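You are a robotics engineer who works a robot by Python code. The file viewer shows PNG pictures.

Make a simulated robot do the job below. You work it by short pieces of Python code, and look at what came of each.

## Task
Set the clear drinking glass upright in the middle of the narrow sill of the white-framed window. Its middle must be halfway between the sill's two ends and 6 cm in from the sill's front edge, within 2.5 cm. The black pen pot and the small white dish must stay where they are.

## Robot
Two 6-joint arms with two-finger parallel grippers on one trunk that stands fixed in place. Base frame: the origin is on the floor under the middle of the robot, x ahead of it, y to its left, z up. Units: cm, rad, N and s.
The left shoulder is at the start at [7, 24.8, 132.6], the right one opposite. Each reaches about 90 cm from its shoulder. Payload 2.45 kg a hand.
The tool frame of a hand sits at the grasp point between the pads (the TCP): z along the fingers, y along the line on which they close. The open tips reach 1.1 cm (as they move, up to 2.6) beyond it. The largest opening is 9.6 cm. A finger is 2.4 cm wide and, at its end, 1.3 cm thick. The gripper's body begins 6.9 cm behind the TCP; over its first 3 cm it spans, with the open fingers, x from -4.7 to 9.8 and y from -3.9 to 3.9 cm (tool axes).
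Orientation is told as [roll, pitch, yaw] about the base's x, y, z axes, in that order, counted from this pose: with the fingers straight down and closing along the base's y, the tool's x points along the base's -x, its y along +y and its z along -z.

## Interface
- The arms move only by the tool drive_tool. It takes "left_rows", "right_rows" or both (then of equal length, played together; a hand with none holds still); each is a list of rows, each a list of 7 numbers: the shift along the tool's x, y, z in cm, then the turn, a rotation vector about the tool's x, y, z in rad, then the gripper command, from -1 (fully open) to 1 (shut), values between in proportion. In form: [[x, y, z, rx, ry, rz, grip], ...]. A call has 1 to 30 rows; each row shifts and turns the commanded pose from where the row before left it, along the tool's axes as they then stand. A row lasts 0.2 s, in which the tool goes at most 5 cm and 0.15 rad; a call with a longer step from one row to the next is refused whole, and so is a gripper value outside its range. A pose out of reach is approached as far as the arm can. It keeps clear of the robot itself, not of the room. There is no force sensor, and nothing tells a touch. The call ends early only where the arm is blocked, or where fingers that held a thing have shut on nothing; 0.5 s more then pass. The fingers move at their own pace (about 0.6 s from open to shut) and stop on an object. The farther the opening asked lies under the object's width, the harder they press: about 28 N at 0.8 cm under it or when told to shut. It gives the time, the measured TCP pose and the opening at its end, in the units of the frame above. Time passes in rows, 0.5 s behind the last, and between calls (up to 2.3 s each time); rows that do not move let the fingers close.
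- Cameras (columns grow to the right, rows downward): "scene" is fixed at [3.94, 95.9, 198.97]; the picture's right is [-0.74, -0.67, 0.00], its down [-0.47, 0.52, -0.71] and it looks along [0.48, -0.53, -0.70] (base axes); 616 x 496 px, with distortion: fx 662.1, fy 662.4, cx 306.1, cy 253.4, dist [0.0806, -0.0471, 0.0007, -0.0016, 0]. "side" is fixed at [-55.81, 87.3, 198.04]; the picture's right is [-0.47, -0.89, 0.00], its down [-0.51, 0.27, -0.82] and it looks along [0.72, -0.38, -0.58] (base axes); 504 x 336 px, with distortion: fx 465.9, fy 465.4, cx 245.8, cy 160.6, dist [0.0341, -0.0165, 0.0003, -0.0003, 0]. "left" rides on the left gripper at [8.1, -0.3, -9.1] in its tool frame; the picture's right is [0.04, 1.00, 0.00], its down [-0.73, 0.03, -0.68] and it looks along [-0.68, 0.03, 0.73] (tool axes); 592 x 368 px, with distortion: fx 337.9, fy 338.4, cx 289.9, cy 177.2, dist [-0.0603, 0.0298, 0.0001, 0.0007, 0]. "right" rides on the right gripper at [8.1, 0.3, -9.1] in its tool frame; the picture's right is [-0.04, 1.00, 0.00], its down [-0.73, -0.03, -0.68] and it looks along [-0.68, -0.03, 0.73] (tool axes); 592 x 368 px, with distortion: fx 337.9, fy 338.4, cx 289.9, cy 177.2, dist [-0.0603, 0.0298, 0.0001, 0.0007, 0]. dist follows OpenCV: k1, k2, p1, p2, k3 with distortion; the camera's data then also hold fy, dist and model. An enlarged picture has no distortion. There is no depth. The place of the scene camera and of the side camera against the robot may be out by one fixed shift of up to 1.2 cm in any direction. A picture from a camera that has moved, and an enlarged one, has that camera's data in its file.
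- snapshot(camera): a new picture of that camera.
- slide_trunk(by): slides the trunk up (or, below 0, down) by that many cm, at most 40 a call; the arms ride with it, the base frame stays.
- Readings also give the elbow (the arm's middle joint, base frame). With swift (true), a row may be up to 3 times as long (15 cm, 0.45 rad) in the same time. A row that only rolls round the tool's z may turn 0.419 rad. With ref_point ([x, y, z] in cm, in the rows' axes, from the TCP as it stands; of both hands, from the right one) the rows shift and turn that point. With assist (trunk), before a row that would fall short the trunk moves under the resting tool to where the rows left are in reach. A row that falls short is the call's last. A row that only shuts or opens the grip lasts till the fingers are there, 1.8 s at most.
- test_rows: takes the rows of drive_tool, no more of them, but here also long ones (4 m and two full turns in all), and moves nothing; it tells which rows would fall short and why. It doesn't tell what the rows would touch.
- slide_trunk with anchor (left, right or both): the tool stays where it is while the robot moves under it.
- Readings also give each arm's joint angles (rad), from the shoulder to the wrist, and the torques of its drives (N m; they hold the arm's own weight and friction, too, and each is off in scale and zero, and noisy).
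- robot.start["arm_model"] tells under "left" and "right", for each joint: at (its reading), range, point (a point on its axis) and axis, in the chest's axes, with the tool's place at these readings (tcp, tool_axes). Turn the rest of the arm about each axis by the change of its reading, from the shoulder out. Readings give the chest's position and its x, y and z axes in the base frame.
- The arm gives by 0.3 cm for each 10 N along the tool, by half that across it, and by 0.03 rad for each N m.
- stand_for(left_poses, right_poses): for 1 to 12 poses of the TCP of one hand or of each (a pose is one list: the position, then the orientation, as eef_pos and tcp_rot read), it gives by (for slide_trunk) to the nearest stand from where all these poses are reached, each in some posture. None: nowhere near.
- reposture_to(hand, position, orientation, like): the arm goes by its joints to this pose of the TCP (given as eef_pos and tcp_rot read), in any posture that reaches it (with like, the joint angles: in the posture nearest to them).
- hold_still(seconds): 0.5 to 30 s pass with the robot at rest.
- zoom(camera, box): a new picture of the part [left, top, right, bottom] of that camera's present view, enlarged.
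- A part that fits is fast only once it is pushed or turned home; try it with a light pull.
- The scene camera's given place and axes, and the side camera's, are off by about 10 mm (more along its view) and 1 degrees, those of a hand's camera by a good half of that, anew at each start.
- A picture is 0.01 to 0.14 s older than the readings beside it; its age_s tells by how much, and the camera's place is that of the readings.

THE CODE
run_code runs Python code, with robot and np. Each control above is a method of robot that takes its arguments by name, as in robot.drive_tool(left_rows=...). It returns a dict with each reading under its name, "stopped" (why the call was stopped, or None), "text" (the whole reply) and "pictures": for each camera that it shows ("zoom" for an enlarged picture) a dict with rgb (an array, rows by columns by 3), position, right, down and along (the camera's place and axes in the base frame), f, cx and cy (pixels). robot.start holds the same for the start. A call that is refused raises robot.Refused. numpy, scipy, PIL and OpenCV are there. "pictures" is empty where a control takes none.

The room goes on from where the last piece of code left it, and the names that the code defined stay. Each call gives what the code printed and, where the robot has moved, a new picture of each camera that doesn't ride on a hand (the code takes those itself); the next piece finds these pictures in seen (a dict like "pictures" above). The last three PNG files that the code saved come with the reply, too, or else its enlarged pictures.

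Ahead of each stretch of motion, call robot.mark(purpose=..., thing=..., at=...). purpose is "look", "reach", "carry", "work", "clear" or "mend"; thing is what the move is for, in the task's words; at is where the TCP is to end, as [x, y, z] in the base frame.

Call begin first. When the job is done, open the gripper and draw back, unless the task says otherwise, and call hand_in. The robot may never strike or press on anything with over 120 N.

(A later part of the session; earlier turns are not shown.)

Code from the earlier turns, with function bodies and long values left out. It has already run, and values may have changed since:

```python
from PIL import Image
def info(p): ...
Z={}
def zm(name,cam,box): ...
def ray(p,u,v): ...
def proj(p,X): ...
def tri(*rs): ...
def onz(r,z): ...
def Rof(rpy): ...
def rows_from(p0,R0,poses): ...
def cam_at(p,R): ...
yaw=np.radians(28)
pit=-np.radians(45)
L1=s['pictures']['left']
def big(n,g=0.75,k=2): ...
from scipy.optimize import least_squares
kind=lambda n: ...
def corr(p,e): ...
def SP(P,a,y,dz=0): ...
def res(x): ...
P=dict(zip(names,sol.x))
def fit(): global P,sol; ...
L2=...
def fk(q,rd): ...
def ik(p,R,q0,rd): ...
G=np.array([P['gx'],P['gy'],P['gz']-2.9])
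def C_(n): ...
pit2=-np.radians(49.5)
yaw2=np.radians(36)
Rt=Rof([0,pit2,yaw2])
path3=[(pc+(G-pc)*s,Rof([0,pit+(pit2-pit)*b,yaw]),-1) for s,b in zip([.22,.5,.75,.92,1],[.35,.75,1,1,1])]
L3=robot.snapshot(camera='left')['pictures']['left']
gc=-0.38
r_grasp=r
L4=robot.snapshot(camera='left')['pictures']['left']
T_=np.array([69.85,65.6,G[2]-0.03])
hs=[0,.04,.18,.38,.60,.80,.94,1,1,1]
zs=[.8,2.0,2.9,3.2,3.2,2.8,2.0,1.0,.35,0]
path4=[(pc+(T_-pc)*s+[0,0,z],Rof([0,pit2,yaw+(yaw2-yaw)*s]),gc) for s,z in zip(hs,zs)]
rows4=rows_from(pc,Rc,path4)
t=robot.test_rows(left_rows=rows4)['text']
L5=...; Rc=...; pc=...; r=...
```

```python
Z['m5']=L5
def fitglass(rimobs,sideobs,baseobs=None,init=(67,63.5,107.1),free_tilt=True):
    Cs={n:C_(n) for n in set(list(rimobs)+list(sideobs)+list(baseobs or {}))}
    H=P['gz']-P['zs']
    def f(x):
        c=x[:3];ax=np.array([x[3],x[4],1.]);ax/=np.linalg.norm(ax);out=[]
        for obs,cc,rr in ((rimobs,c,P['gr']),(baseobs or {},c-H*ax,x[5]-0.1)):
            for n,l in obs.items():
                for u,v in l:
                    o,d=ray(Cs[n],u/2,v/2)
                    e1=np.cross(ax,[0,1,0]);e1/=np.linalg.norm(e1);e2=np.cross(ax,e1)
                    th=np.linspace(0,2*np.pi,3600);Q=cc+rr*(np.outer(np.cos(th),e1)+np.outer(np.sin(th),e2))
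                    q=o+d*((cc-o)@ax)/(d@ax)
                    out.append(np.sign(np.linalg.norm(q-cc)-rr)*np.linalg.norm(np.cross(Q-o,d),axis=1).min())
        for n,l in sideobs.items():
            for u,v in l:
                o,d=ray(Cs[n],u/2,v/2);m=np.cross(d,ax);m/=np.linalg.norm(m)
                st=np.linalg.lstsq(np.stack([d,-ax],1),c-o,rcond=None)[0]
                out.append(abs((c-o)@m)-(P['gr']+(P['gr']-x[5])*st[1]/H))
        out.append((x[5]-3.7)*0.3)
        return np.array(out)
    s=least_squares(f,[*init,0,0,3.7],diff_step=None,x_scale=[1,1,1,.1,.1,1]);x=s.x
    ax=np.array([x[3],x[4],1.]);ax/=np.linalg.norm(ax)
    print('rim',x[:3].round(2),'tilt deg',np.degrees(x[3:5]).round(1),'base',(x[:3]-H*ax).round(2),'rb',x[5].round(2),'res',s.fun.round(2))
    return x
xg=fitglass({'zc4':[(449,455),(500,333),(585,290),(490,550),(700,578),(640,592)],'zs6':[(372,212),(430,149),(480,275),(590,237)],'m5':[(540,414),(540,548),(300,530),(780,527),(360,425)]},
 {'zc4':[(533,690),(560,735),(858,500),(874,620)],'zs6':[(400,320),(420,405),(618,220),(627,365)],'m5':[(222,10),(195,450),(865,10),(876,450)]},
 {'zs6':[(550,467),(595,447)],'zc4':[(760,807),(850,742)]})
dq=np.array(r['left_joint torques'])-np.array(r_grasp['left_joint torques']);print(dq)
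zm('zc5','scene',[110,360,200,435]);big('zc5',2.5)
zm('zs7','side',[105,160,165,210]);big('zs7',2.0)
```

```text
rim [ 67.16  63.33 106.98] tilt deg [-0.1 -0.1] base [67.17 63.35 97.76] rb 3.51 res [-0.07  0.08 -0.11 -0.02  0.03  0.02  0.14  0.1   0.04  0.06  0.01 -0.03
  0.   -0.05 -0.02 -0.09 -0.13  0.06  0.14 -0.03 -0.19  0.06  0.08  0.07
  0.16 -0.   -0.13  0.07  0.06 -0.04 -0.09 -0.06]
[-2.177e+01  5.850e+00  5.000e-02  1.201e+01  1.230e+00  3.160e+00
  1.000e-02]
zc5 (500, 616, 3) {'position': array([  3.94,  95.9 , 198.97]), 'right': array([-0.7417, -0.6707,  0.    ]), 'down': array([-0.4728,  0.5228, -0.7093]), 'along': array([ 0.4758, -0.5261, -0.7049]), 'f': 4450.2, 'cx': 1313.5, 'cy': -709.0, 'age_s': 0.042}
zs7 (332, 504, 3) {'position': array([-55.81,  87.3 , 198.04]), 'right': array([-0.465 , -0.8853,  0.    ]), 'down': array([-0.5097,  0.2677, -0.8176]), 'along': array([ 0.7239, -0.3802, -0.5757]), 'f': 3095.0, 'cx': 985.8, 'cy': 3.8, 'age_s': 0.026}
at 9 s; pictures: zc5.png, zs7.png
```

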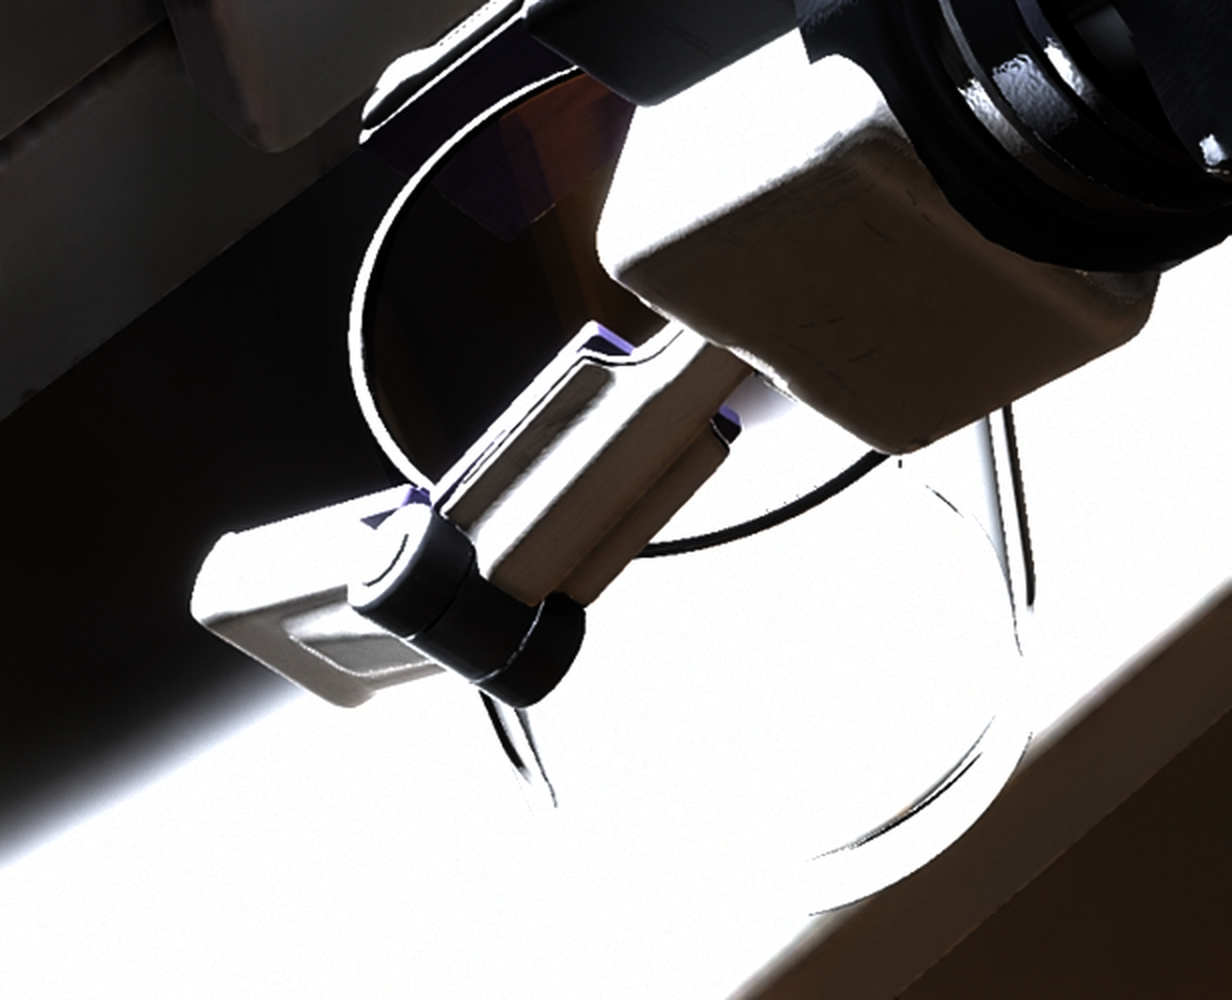

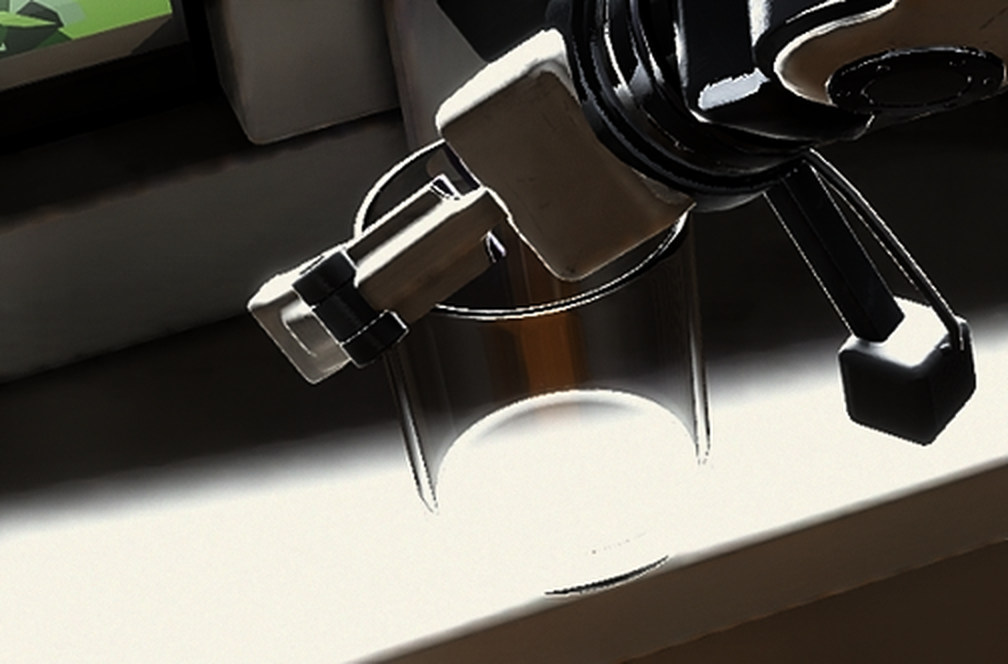

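```python
print(r['stopped'])
G2=np.array([xg[0],xg[1],103.5])-1.35*Rt[:,2];print(G2)
U=np.array([69.7,65.45,105.65])
robot.mark(purpose='mend',thing='clear drinking glass',at=U.tolist())
path5=[(pc+(U-pc)*s,Rt,gc) for s in (.55,1)]
r=robot.drive_tool(left_rows=rows_from(pc,Rc,path5));print(r['text'])
pc,Rc=path5[-1][:2]
L6=robot.snapshot(camera='left')['pictures']['left']
Image.fromarray(L6['rgb']).resize((1184,736),Image.LANCZOS).save('left6.png')
zm('zc6','scene',[80,330,230,451]);big('zc6',1)
zm('zs8','side',[85,155,190,225]);big('zs8',1)
```

```text
None
[ 66.33035034  62.72796934 104.37675487]
t: 9.6
left_eef_pos: [69.61, 65.4, 105.63]
left_tcp_rot: [0.001, -0.866, 0.631]
left_opening: 7.64
left_joint angles: [1.972, 0.656, 0.0, 1.229, -2.484, -0.272, 2.327]
left_joint torques: [23.62, -7.82, -1.04, -4.09, -0.42, -0.82, 0.2]
left_elbow: [35.73, 47.84, 141.31]
right_eef_pos: [56.28, -24.64, 119.0]
right_tcp_rot: [-0.004, 0.001, -0.001]
right_opening: 9.61
right_joint angles: [2.489, 0.002, 0.0, 1.738, -0.002, -0.745, 0.0]
right_joint torques: [18.68, 0.81, -0.41, -5.26, 0.04, -0.05, -0.02]
right_elbow: [32.22, -25.13, 160.33]
left joints allow a turn about the tool's z of: [5.236, -0.698]
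trunk travel left (down, up): [-81.0, 3.0]
chest position: [0.55, 0.21, 132.65]
chest axes: [[1.0, 0.0004, -0.0044], [-0.0004, 1.0, -0.0019], [0.0044, 0.0019, 1.0]]
zc6 (500, 616, 3) {'position': array([  3.94,  95.9 , 198.97]), 'right': array([-0.7417, -0.6707,  0.    ]), 'down': array([-0.4728,  0.5228, -0.7093]), 'along': array([ 0.4758, -0.5261, -0.7049]), 'f': 2751.9, 'cx': 929.1, 'cy': -314.1, 'age_s': 0.046}
zs8 (332, 504, 3) {'position': array([-55.81,  87.3 , 198.04]), 'right': array([-0.465 , -0.8853,  0.    ]), 'down': array([-0.5097,  0.2677, -0.8176]), 'along': array([ 0.7239, -0.3802, -0.5757]), 'f': 2209.6, 'cx': 763.8, 'cy': 26.5, 'age_s': 0.03}
at 10 s; pictures: scene, side, left6.png, zc6.png, zs8.png
```

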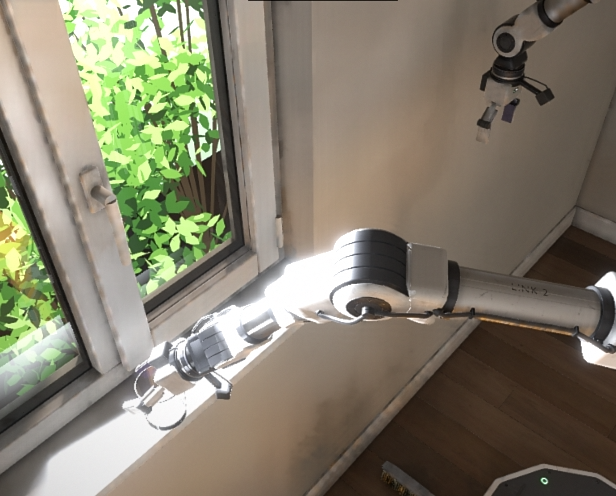

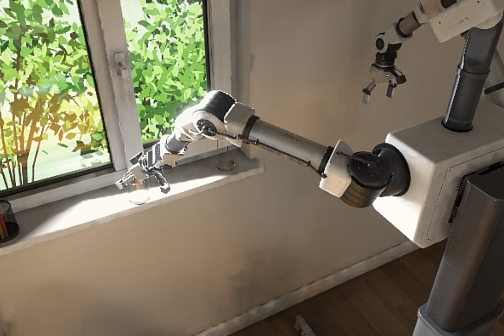

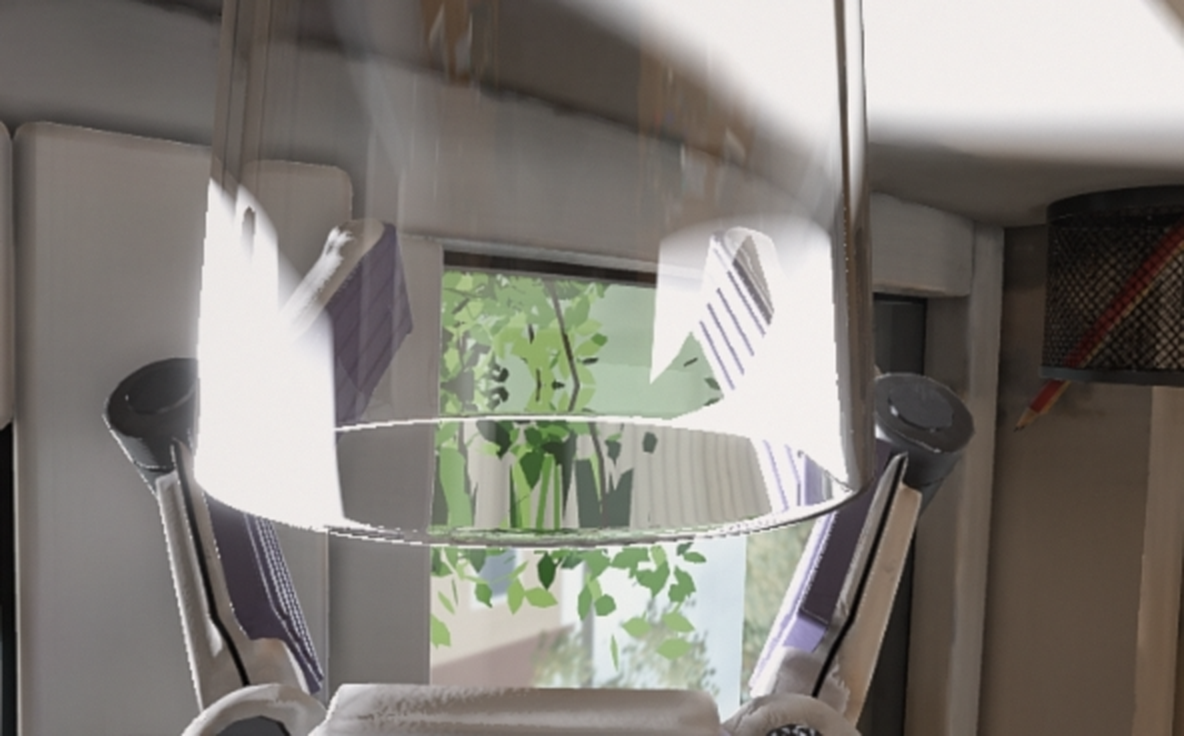

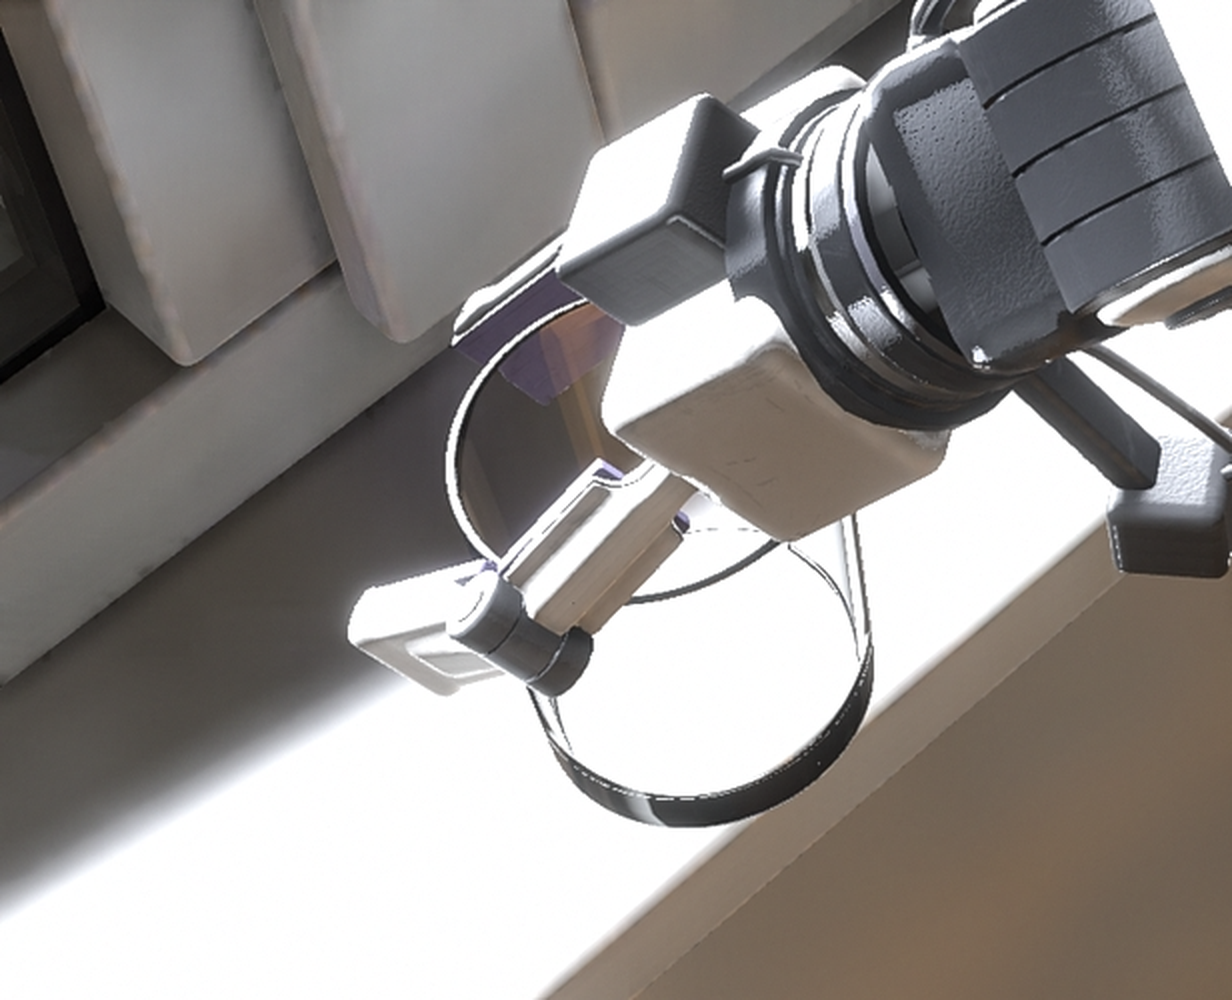

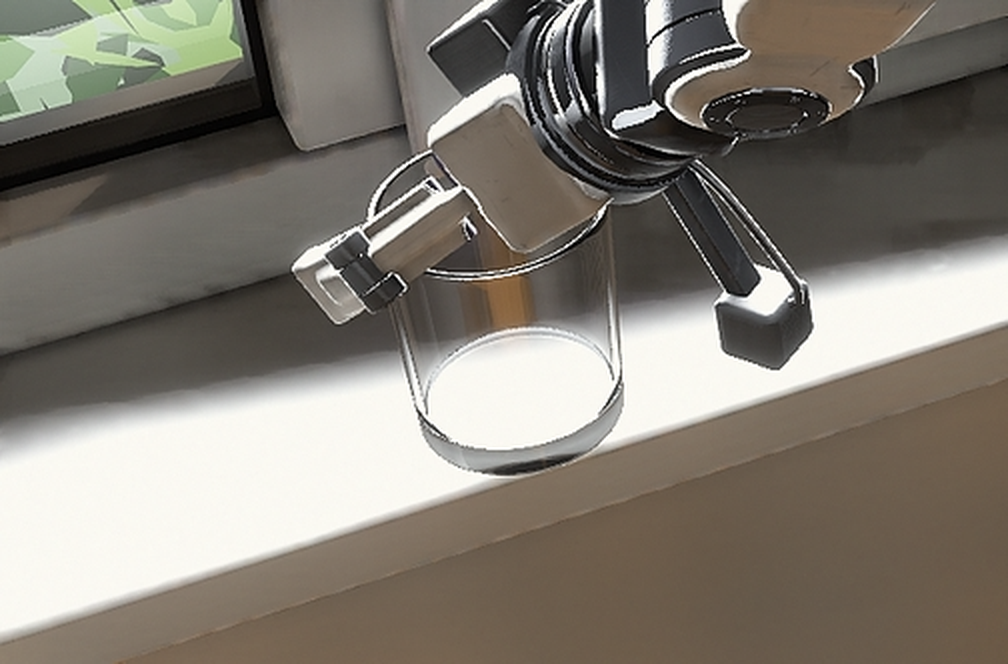

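```python
Z['m6']=L6;Z['mL1']=L1;Z['mL2']=L2;Z['mL3']=L3
xg2=fitglass({'zc6':[(446,465),(500,340),(580,301),(487,560),(700,587),(630,602)],'zs8':[(368,215),(427,152),(478,278),(586,240)],'m6':[(540,414),(540,547),(300,529),(780,526),(360,425)]},
 {'zc6':[(529,700),(548,750),(857,520),(872,640)],'zs8':[(395,320),(417,415),(614,220),(624,385)],'m6':[(224,10),(195,450),(863,10),(876,450)]},
 {'zs8':[(510,477),(595,451),(440,456)],'zc6':[(690,828),(800,793),(590,795),(862,720)]})
print('sash corner',tri(ray(C_('m2'),979/2,638/2),ray(C_('zl1'),522,247),ray(C_('m3'),1013/2,417/2),ray(C_('m6'),243/2,152/2)))
print('mullion corner',tri(ray(C_('mL1'),622/2,436/2),ray(C_('m3'),1084/2,540/2),ray(C_('m6'),352/2,168/2)))
print('stile/rail joint',tri(ray(C_('zl1'),398,244),ray(C_('m3'),710/2,345/2),ray(C_('m6'),13/2,120/2),ray(C_('mL3'),630/2,250/2)))
print(2*proj(C_('zc6'),[[76.73,64.05,101.66]]))
pm=np.array(r['left_eef_pos']);Rm=Rof(r['left_tcp_rot'])
gt=Rm.T@(xg2[:3]-pm);print('rim centre in tool',gt)
def clear(p,R,op):
    Q=np.array([[x,-(op/2+t),z] for x in (-1.2,1.2) for z,t in ((1.45,1.3),(0.5,1.35),(-1,1.4),(-3.5,1.8))]);Q=p+Q@R.T
    return min(np.hypot(max(76.7-a,0),max(b-64.05,0)) if (a<76.7 or b>64.05) else -min(a-76.7,64.05-b) for a,b,_ in Q),Q[:,0].max()
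for tg in ((69.9,65.7),(69.3,65.9)):
  q=np.array(r['left_joint angles'])
  for yd in (36,42,48,30,24):
    R=Rof([0,pit2,np.radians(yd)]);p=np.array([*tg,xg2[2]])-R@gt
    q=ik(p,R,np.array(r['left_joint angles']),r);print(tg,yd,p.round(1),q.round(2),np.round(clear(p,R,8.6),2))
```

```text
rim [ 66.97  63.51 107.02] tilt deg [-0.5 -0.3] base [67.05 63.56 97.8 ] rb 3.55 res [-0.05  0.07 -0.14  0.01  0.01  0.01  0.14  0.08  0.01  0.01  0.03 -0.02
  0.03 -0.04 -0.02 -0.03 -0.05  0.04 -0.03  0.04 -0.1   0.08 -0.05 -0.05
  0.03  0.05  0.05  0.12 -0.01 -0.16  0.12  0.13 -0.01  0.   -0.05]
sash corner (array([ 75.27,  62.68, 102.42]), [0.48, 0.94, 0.08, 1.41])
mullion corner (array([ 76.78,  65.54, 103.07]), [1.41, 0.66, 2.05])
stile/rail joint (array([ 76.87,  57.7 , 101.58]), [0.28, 0.05, 0.17, 0.11])
[[378.54328677 347.53014603]]
rim centre in tool [ 1.04115797  0.02856992 -3.37485236]
(69.9, 65.7) 36 [ 72.5  67.6 105.6] [ 1.83  0.61 -0.    0.96 -1.91 -0.13  1.82] [-0.1  77.35]
(69.9, 65.7) 42 [ 72.3  67.8 105.6] [ 1.82  0.59 -0.    0.94 -1.75 -0.21  1.75] [ 0.38 77.47]
(69.9, 65.7) 48 [ 72.1  68.1 105.6] [ 1.81  0.56 -0.    0.92 -1.62 -0.3   1.71] [ 0.43 77.51]
(69.9, 65.7) 30 [ 72.7  67.3 105.6] [ 1.84  0.64 -0.    0.96 -2.38 -0.04  2.2 ] [-0.45 77.15]
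(69.9, 65.7) 24 [ 72.9  67.  105.6] [ 1.83  0.66  0.    0.94 -1.56  0.06  1.29] [-0.17 76.87]
(69.3, 65.9) 36 [ 71.9  67.8 105.6] [ 1.85  0.63  0.    0.98 -2.04 -0.13  1.93] [ 0.31 76.75]
(69.3, 65.9) 42 [ 71.7  68.  105.6] [ 1.84  0.6  -0.    0.97 -1.84 -0.22  1.82] [ 0.66 76.87]
(69.3, 65.9) 48 [ 71.5  68.3 105.6] [ 1.82  0.58  0.    0.95 -1.69 -0.3   1.77] [ 1.06 76.91]
(69.3, 65.9) 30 [ 72.1  67.5 105.6] [ 1.85  0.65  0.    0.98 -2.59 -0.05  2.4 ] [ 0.15 76.55]
(69.3, 65.9) 24 [ 72.3  67.2 105.6] [ 1.85  0.67 -0.    0.97 -4.47 -0.06  4.19] [ 0.43 76.27]
at 10 s; pictures: none, as the robot has not moved
```

```python
print('stile corner in m6',2*proj(C_('m6'),[[76.73,64.05,101.66]]),'zs8',2*proj(C_('zs8'),[[76.73,64.05,101.66],[76.87,57.7,101.58]]),'zc6',2*proj(C_('zc6'),[[76.73,64.05,101.66],[76.87,57.7,101.58]]))
print('post',tri(ray(C_('mL1'),622/2,436/2),ray(C_('m3'),1084/2,540/2),ray(C_('zc6'),188/2,366/2),ray(C_('zs8'),300/2,151/2),ray(C_('m6'),352/2,168/2)))
print('stile',tri(ray(C_('m2'),979/2,638/2),ray(C_('zl1'),522,247),ray(C_('m3'),1013/2,417/2),ray(C_('zc6'),398/2,344/2)))
zm('zc7','scene',[60,320,180,417]);big('zc7',0.8)
zm('m7','left',[0,40,240,190]);big('m7',0.8)
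```

```text
stile corner in m6 [[344.93368019 173.7550262 ]] zs8 [[420.06679443 183.25996405]
 [588.56058798 133.99887689]] zc6 [[378.54328677 347.53014603]
 [605.49921974 174.20262934]]
post (array([ 79.07,  67.14, 102.28]), [0.93, 1.01, 0.16, 0.64, 2.46])
stile (array([ 76.38,  63.83, 101.87]), [0.06, 0.17, 0.07, 0.07])
zc7 (500, 616, 3) {'position': array([  3.94,  95.9 , 198.97]), 'right': array([-0.7417, -0.6707,  0.    ]), 'down': array([-0.4728,  0.5228, -0.7093]), 'along': array([ 0.4758, -0.5261, -0.7049]), 'f': 3437.8, 'cx': 1263.3, 'cy': -341.3, 'age_s': 0.046}
m7 (373, 592, 3) {'position': array([ 59.96,  57.96, 105.38]), 'right': array([-0.611 ,  0.7911, -0.0299]), 'down': array([-4.970e-02, -6.000e-04,  9.988e-01]), 'along': array([0.79  , 0.6117, 0.0397]), 'f': 801.0, 'cx': 710.3, 'cy': 338.7, 'age_s': 0.039}
at 10 s; pictures: zc7.png, m7.png
```

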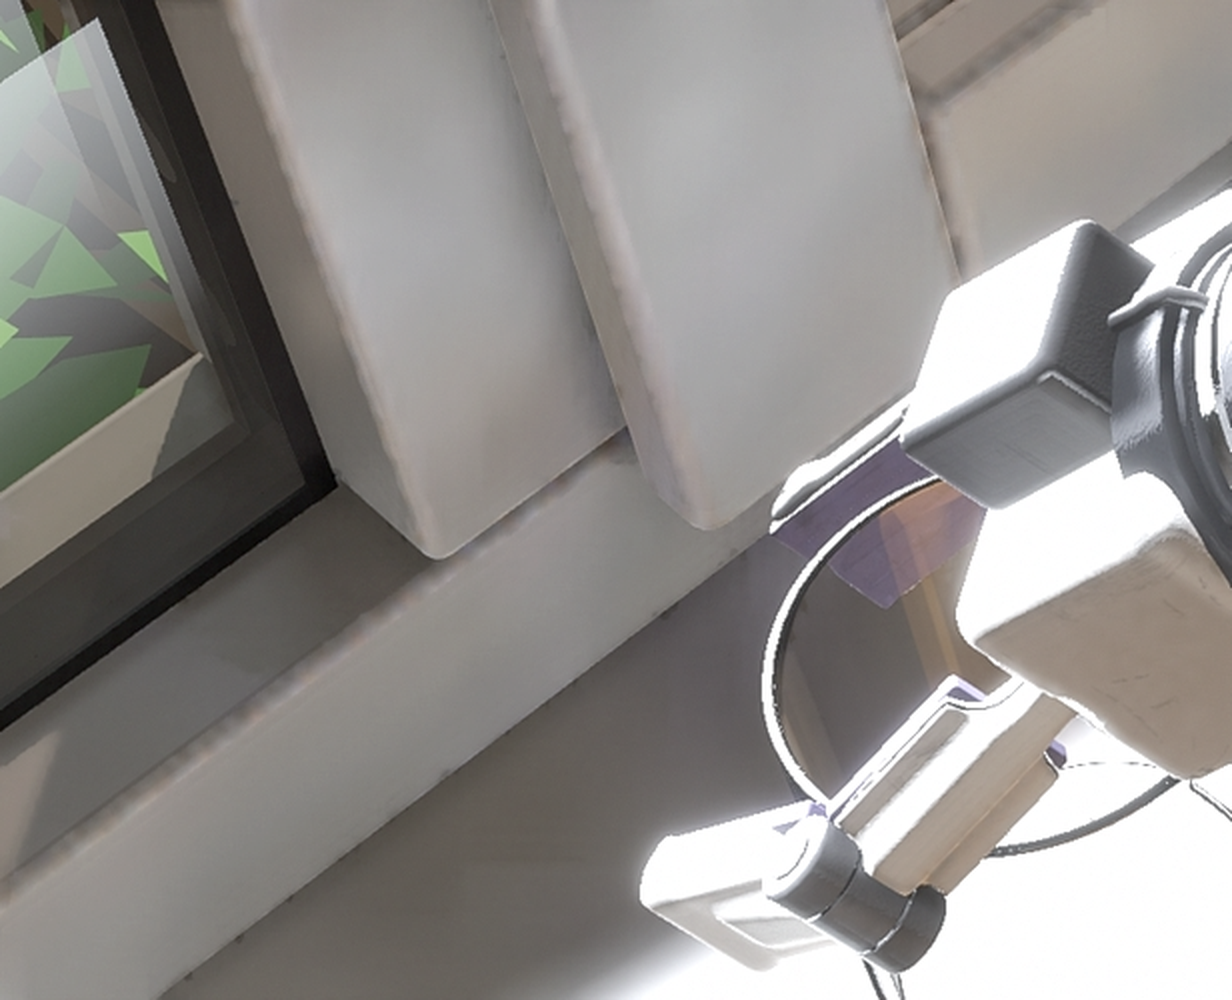

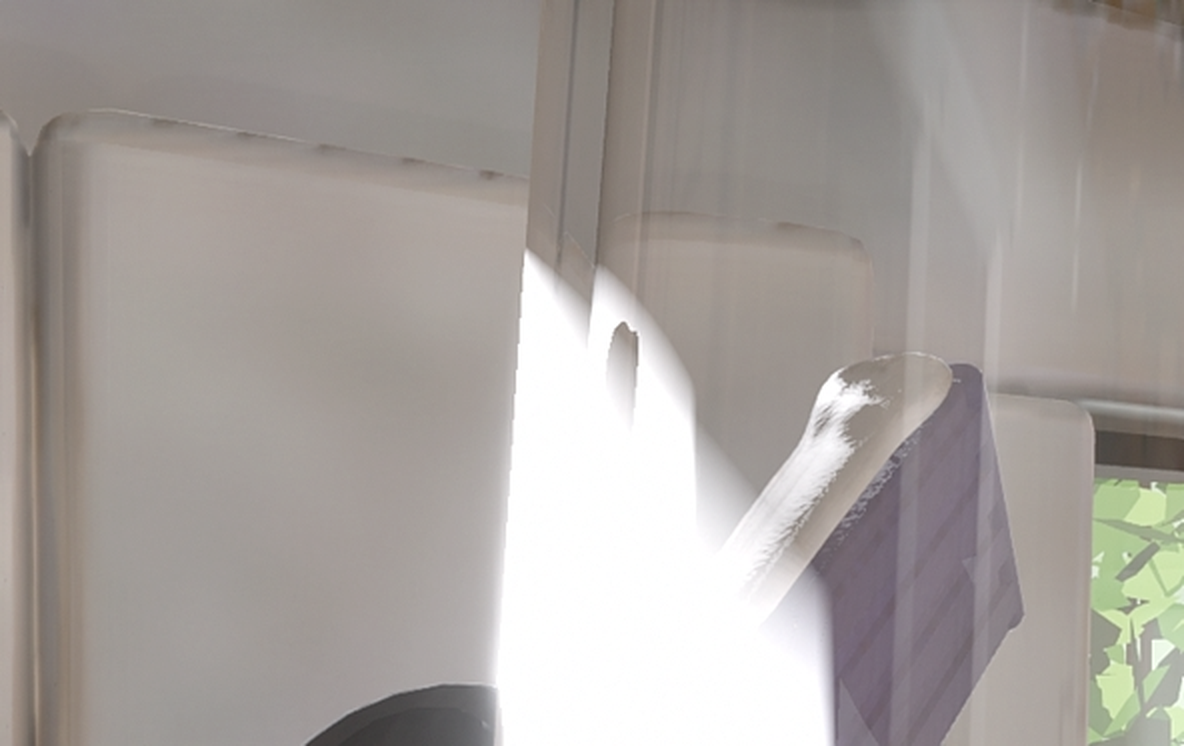

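```python
yaw3=np.radians(49);R3=Rof([0,pit2,yaw3])
g0=pc+Rc@gt;g1=np.array([69.6,65.85,g0[2]-0.13])
hs=[0,.12,.38,.66,.9,1,1];zs=[.5,.95,1.1,1.1,.8,.35,0]
path6=[]
for s,z in zip(hs,zs):
    R=Rof([0,pit2,yaw2+(yaw3-yaw2)*s]);path6.append((g0+(g1-g0)*s+[0,0,z]-R@gt,R,gc))
rows6=rows_from(pc,Rc,path6);print(path6[-1][0])
t=robot.test_rows(left_rows=rows6)['text'];print(t)
if 'every row is in reach' in t:
    robot.mark(purpose='mend',thing='clear drinking glass',at=path6[-1][0].tolist())
    r=robot.drive_tool(left_rows=rows6);print(r['text'])
    pc,Rc=path6[-1][:2]
    L7=robot.snapshot(camera='left')['pictures']['left'];Z['m8']=L7
    Image.fromarray(L7['rgb']).resize((1184,736),Image.LANCZOS).save('left7.png')
    zm('zc8','scene',[60,330,210,451]);big('zc8',1)
    zm('zs9','side',[80,150,185,220]);big('zs9',1)
```

```text
[ 71.74879133  68.27835387 105.52      ]
every row is in reach
t: 12.2
left_eef_pos: [71.54, 68.21, 105.67]
left_tcp_rot: [-0.002, -0.859, 0.853]
left_opening: 7.63
left_joint angles: [1.848, 0.579, 0.0, 0.983, -1.726, -0.319, 1.812]
left_joint torques: [23.57, -4.15, -1.13, -3.91, -0.27, -0.22, 0.2]
left_elbow: [38.21, 45.51, 138.29]
right_eef_pos: [56.39, -24.73, 118.9]
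right_tcp_rot: [-0.004, 0.001, -0.001]
right_opening: 9.61
right_joint angles: [2.487, 0.0, 0.0, 1.74, -0.002, -0.745, 0.0]
right_joint torques: [18.79, 0.01, -0.28, -5.7, 0.1, -0.14, -0.07]
right_elbow: [32.61, -24.83, 160.49]
left joints allow a turn about the tool's z of: [4.712, -1.222]
trunk travel left (down, up): [-81.0, 3.0]
chest position: [0.64, 0.29, 132.62]
chest axes: [[1.0, 0.0, -0.0044], [0.0, 1.0, -0.0012], [0.0044, 0.0012, 1.0]]
zc8 (500, 616, 3) {'position': array([  3.94,  95.9 , 198.97]), 'right': array([-0.7417, -0.6707,  0.    ]), 'down': array([-0.4728,  0.5228, -0.7093]), 'along': array([ 0.4758, -0.5261, -0.7049]), 'f': 2758.0, 'cx': 1012.1, 'cy': -314.8, 'age_s': 0.033}
zs9 (332, 504, 3) {'position': array([-55.81,  87.3 , 198.04]), 'right': array([-0.465 , -0.8853,  0.    ]), 'down': array([-0.5097,  0.2677, -0.8176]), 'along': array([ 0.7239, -0.3802, -0.5757]), 'f': 2209.6, 'cx': 787.3, 'cy': 50.1, 'age_s': 0.017}
at 12 s; pictures: scene, side, left7.png, zc8.png, zs9.png
```

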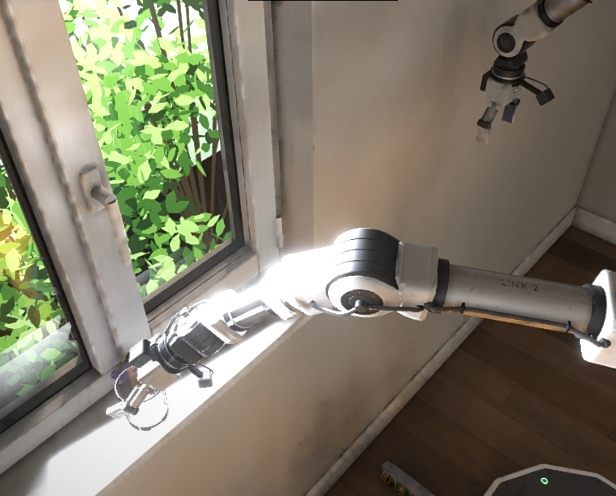

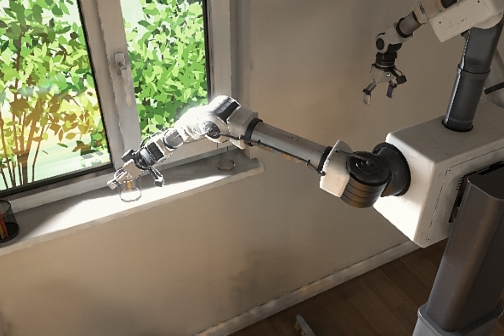

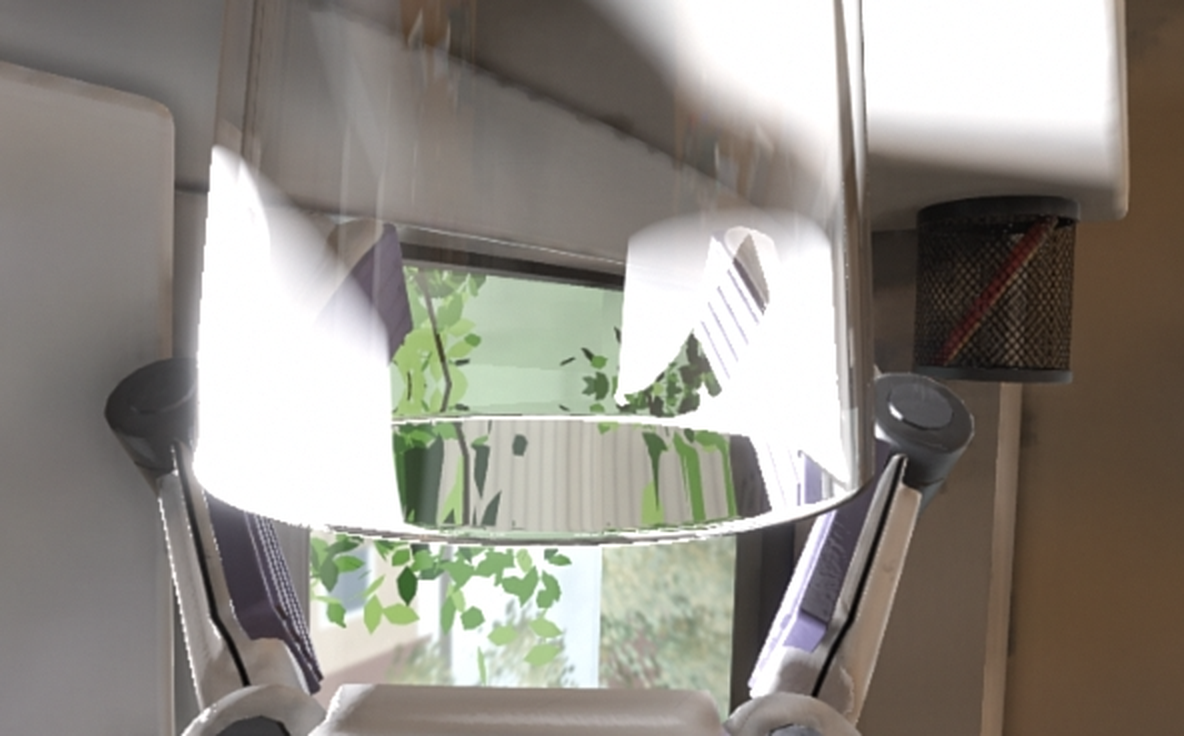

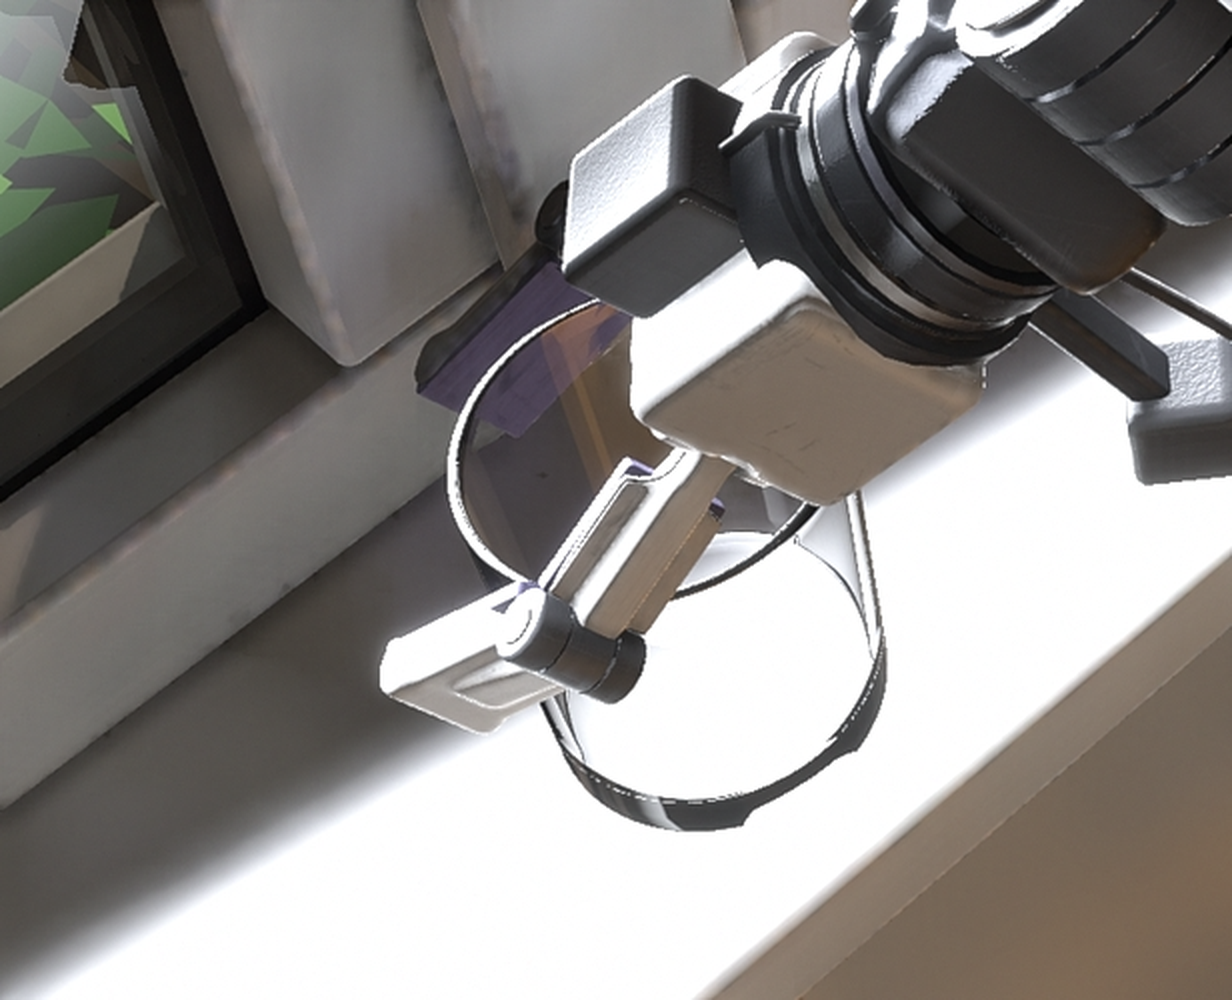

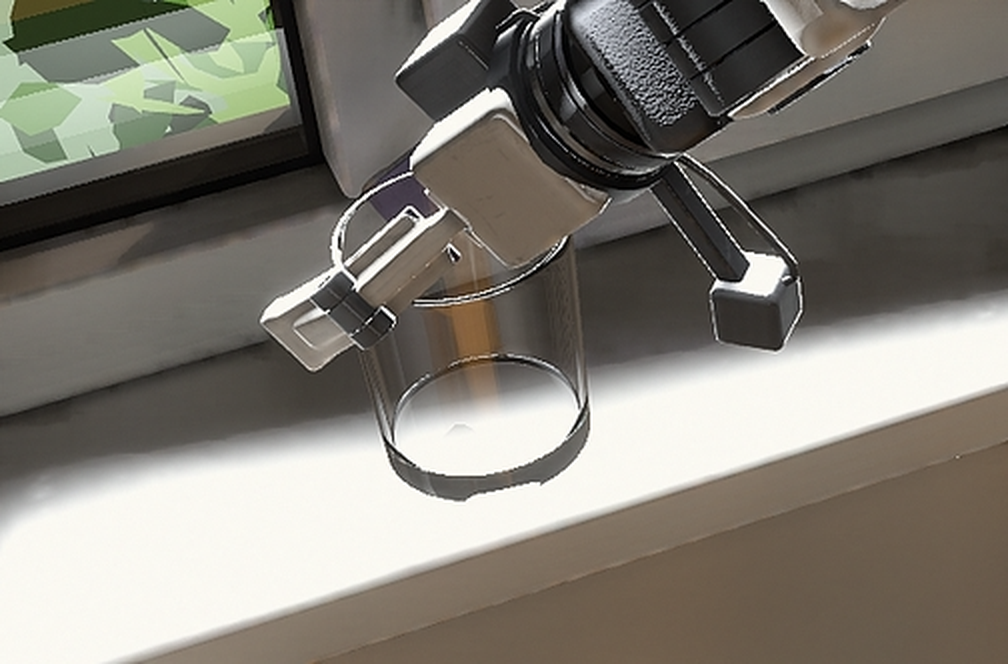

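```python
xg3=fitglass({'zc8':[(446,470),(500,352),(597,298),(510,582),(750,566),(680,597)],'zs9':[(332,245),(410,172),(450,304),(545,270)],'m8':[(540,414),(540,545),(300,528),(780,525)]},
 {'zc8':[(541,708),(562,755),(862,500),(885,640)],'zs9':[(360,350),(385,445),(574,250),(590,405)],'m8':[(226,10),(195,450),(863,10),(876,450)]},
 {'zs9':[(450,500),(570,466),(405,479)],'zc8':[(700,831),(600,797),(870,732)]})
print('mid',(P['yR']+P['yL'])/2,'in from edge',xg3[0]-P['xf'])
h=np.array([np.cos(yaw3),np.sin(yaw3),0])
go=-0.81
ret=[(pc-h*a+[0,0,z],R3,g) for a,z,g in ((.5,1.0,go),(1.8,2.8,go),(4,4.9,-.9),(7,7.0,-1),(10.3,8.8,-1),(13.2,10.1,-1),(15,10.8,-1))]
q=np.array(r['left_joint angles'])
for p,R,g in ret:
    q=ik(p,R,q,r);print(p.round(1),q.round(2),'wrist',fk(q,r)[2][5].round(1),'body top',(p+R@np.array([-4.7,-3.9,-7])).round(1))
print(robot.test_rows(left_rows=rows_from(pc,Rc,ret))['text'])
```

```text
rim [ 69.42  65.72 107.04] tilt deg [-0.6  0.1] base [69.51 65.7  97.82] rb 3.54 res [-0.05 -0.06 -0.16  0.03  0.06  0.05  0.12  0.08  0.    0.05 -0.04  0.02
  0.08  0.   -0.03 -0.12  0.03  0.04 -0.07  0.14 -0.07 -0.07  0.05  0.07
  0.08  0.14 -0.13 -0.16  0.13  0.18 -0.1  -0.12 -0.05]
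mid 65.8855179566192 in from edge 5.510994053579182
[ 71.4  67.9 106.5] [ 1.86  0.57  0.    0.99 -1.71 -0.33  1.8 ] wrist [ 61.1  56.  119.9] body top [ 72.9  63.6 114.6]
[ 70.6  66.9 108.3] [ 1.94  0.58 -0.    1.09 -1.83 -0.37  1.89] wrist [ 60.3  55.1 121.7] body top [ 72.   62.6 116.4]
[ 69.1  65.3 110.4] [ 2.05  0.6  -0.    1.24 -1.95 -0.44  1.98] wrist [ 58.8  53.4 123.8] body top [ 70.6  61.  118.5]
[ 67.2  63.  112.5] [ 2.16  0.61  0.    1.41 -2.06 -0.52  2.07] wrist [ 56.9  51.1 125.9] body top [ 68.6  58.7 120.6]
[ 65.   60.5 114.3] [ 2.27  0.62  0.    1.56 -2.12 -0.61  2.13] wrist [ 54.7  48.6 127.7] body top [ 66.4  56.2 122.4]
[ 63.1  58.3 115.6] [ 2.34  0.62  0.    1.69 -2.16 -0.68  2.18] wrist [ 52.8  46.5 129. ] body top [ 64.5  54.  123.7]
[ 61.9  57.  116.3] [ 2.39  0.62  0.    1.76 -2.17 -0.72  2.2 ] wrist [ 51.6  45.1 129.7] body top [ 63.4  52.7 124.4]
every row is in reach
at 12 s; pictures: scene, side
```

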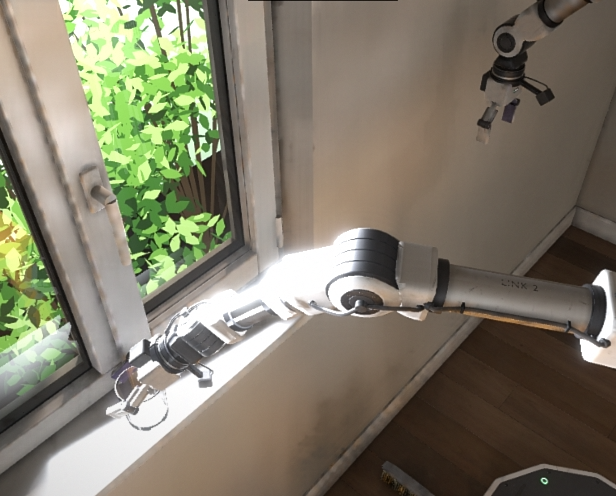

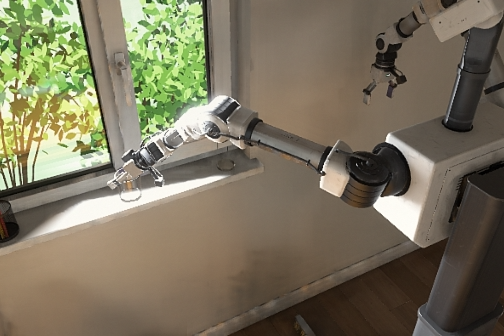

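```python
robot.mark(purpose='clear',thing='clear drinking glass',at=ret[-1][0].tolist())
r=robot.drive_tool(left_rows=[[0,0,0,0,0,0,go]]);print(r['text'])
L8=robot.snapshot(camera='left')['pictures']['left']
Image.fromarray(L8['rgb']).resize((1184,736),Image.LANCZOS).save('left8.png')
zm('zc9','scene',[60,330,210,451]);big('zc9',1)
```

```text
t: 13.0
left_eef_pos: [71.65, 68.14, 105.54]
left_tcp_rot: [-0.003, -0.865, 0.854]
left_opening: 8.67
left_joint angles: [1.847, 0.578, 0.0, 0.984, -1.754, -0.321, 1.841]
left_joint torques: [24.43, -5.94, -0.94, -5.05, -0.6, -0.36, 0.23]
left_elbow: [38.27, 45.38, 138.3]
right_eef_pos: [56.39, -24.71, 118.9]
right_tcp_rot: [-0.004, 0.001, -0.001]
right_opening: 9.61
right_joint angles: [2.487, 0.0, 0.0, 1.74, -0.002, -0.745, 0.0]
right_joint torques: [19.56, 0.93, -0.35, -5.5, 0.08, -0.09, -0.08]
right_elbow: [32.61, -24.83, 160.49]
left joints allow a turn about the tool's z of: [4.712, -1.222]
trunk travel left (down, up): [-81.0, 3.0]
chest position: [0.64, 0.31, 132.62]
chest axes: [[1.0, 0.0, -0.0044], [-0.0001, 1.0, -0.0014], [0.0044, 0.0014, 1.0]]
zc9 (500, 616, 3) {'position': array([  3.94,  95.9 , 198.97]), 'right': array([-0.7417, -0.6707,  0.    ]), 'down': array([-0.4728,  0.5228, -0.7093]), 'along': array([ 0.4758, -0.5261, -0.7049]), 'f': 2758.0, 'cx': 1012.1, 'cy': -314.8, 'age_s': 0.019}
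at 13 s; pictures: scene, side, left8.png, zc9.png
```

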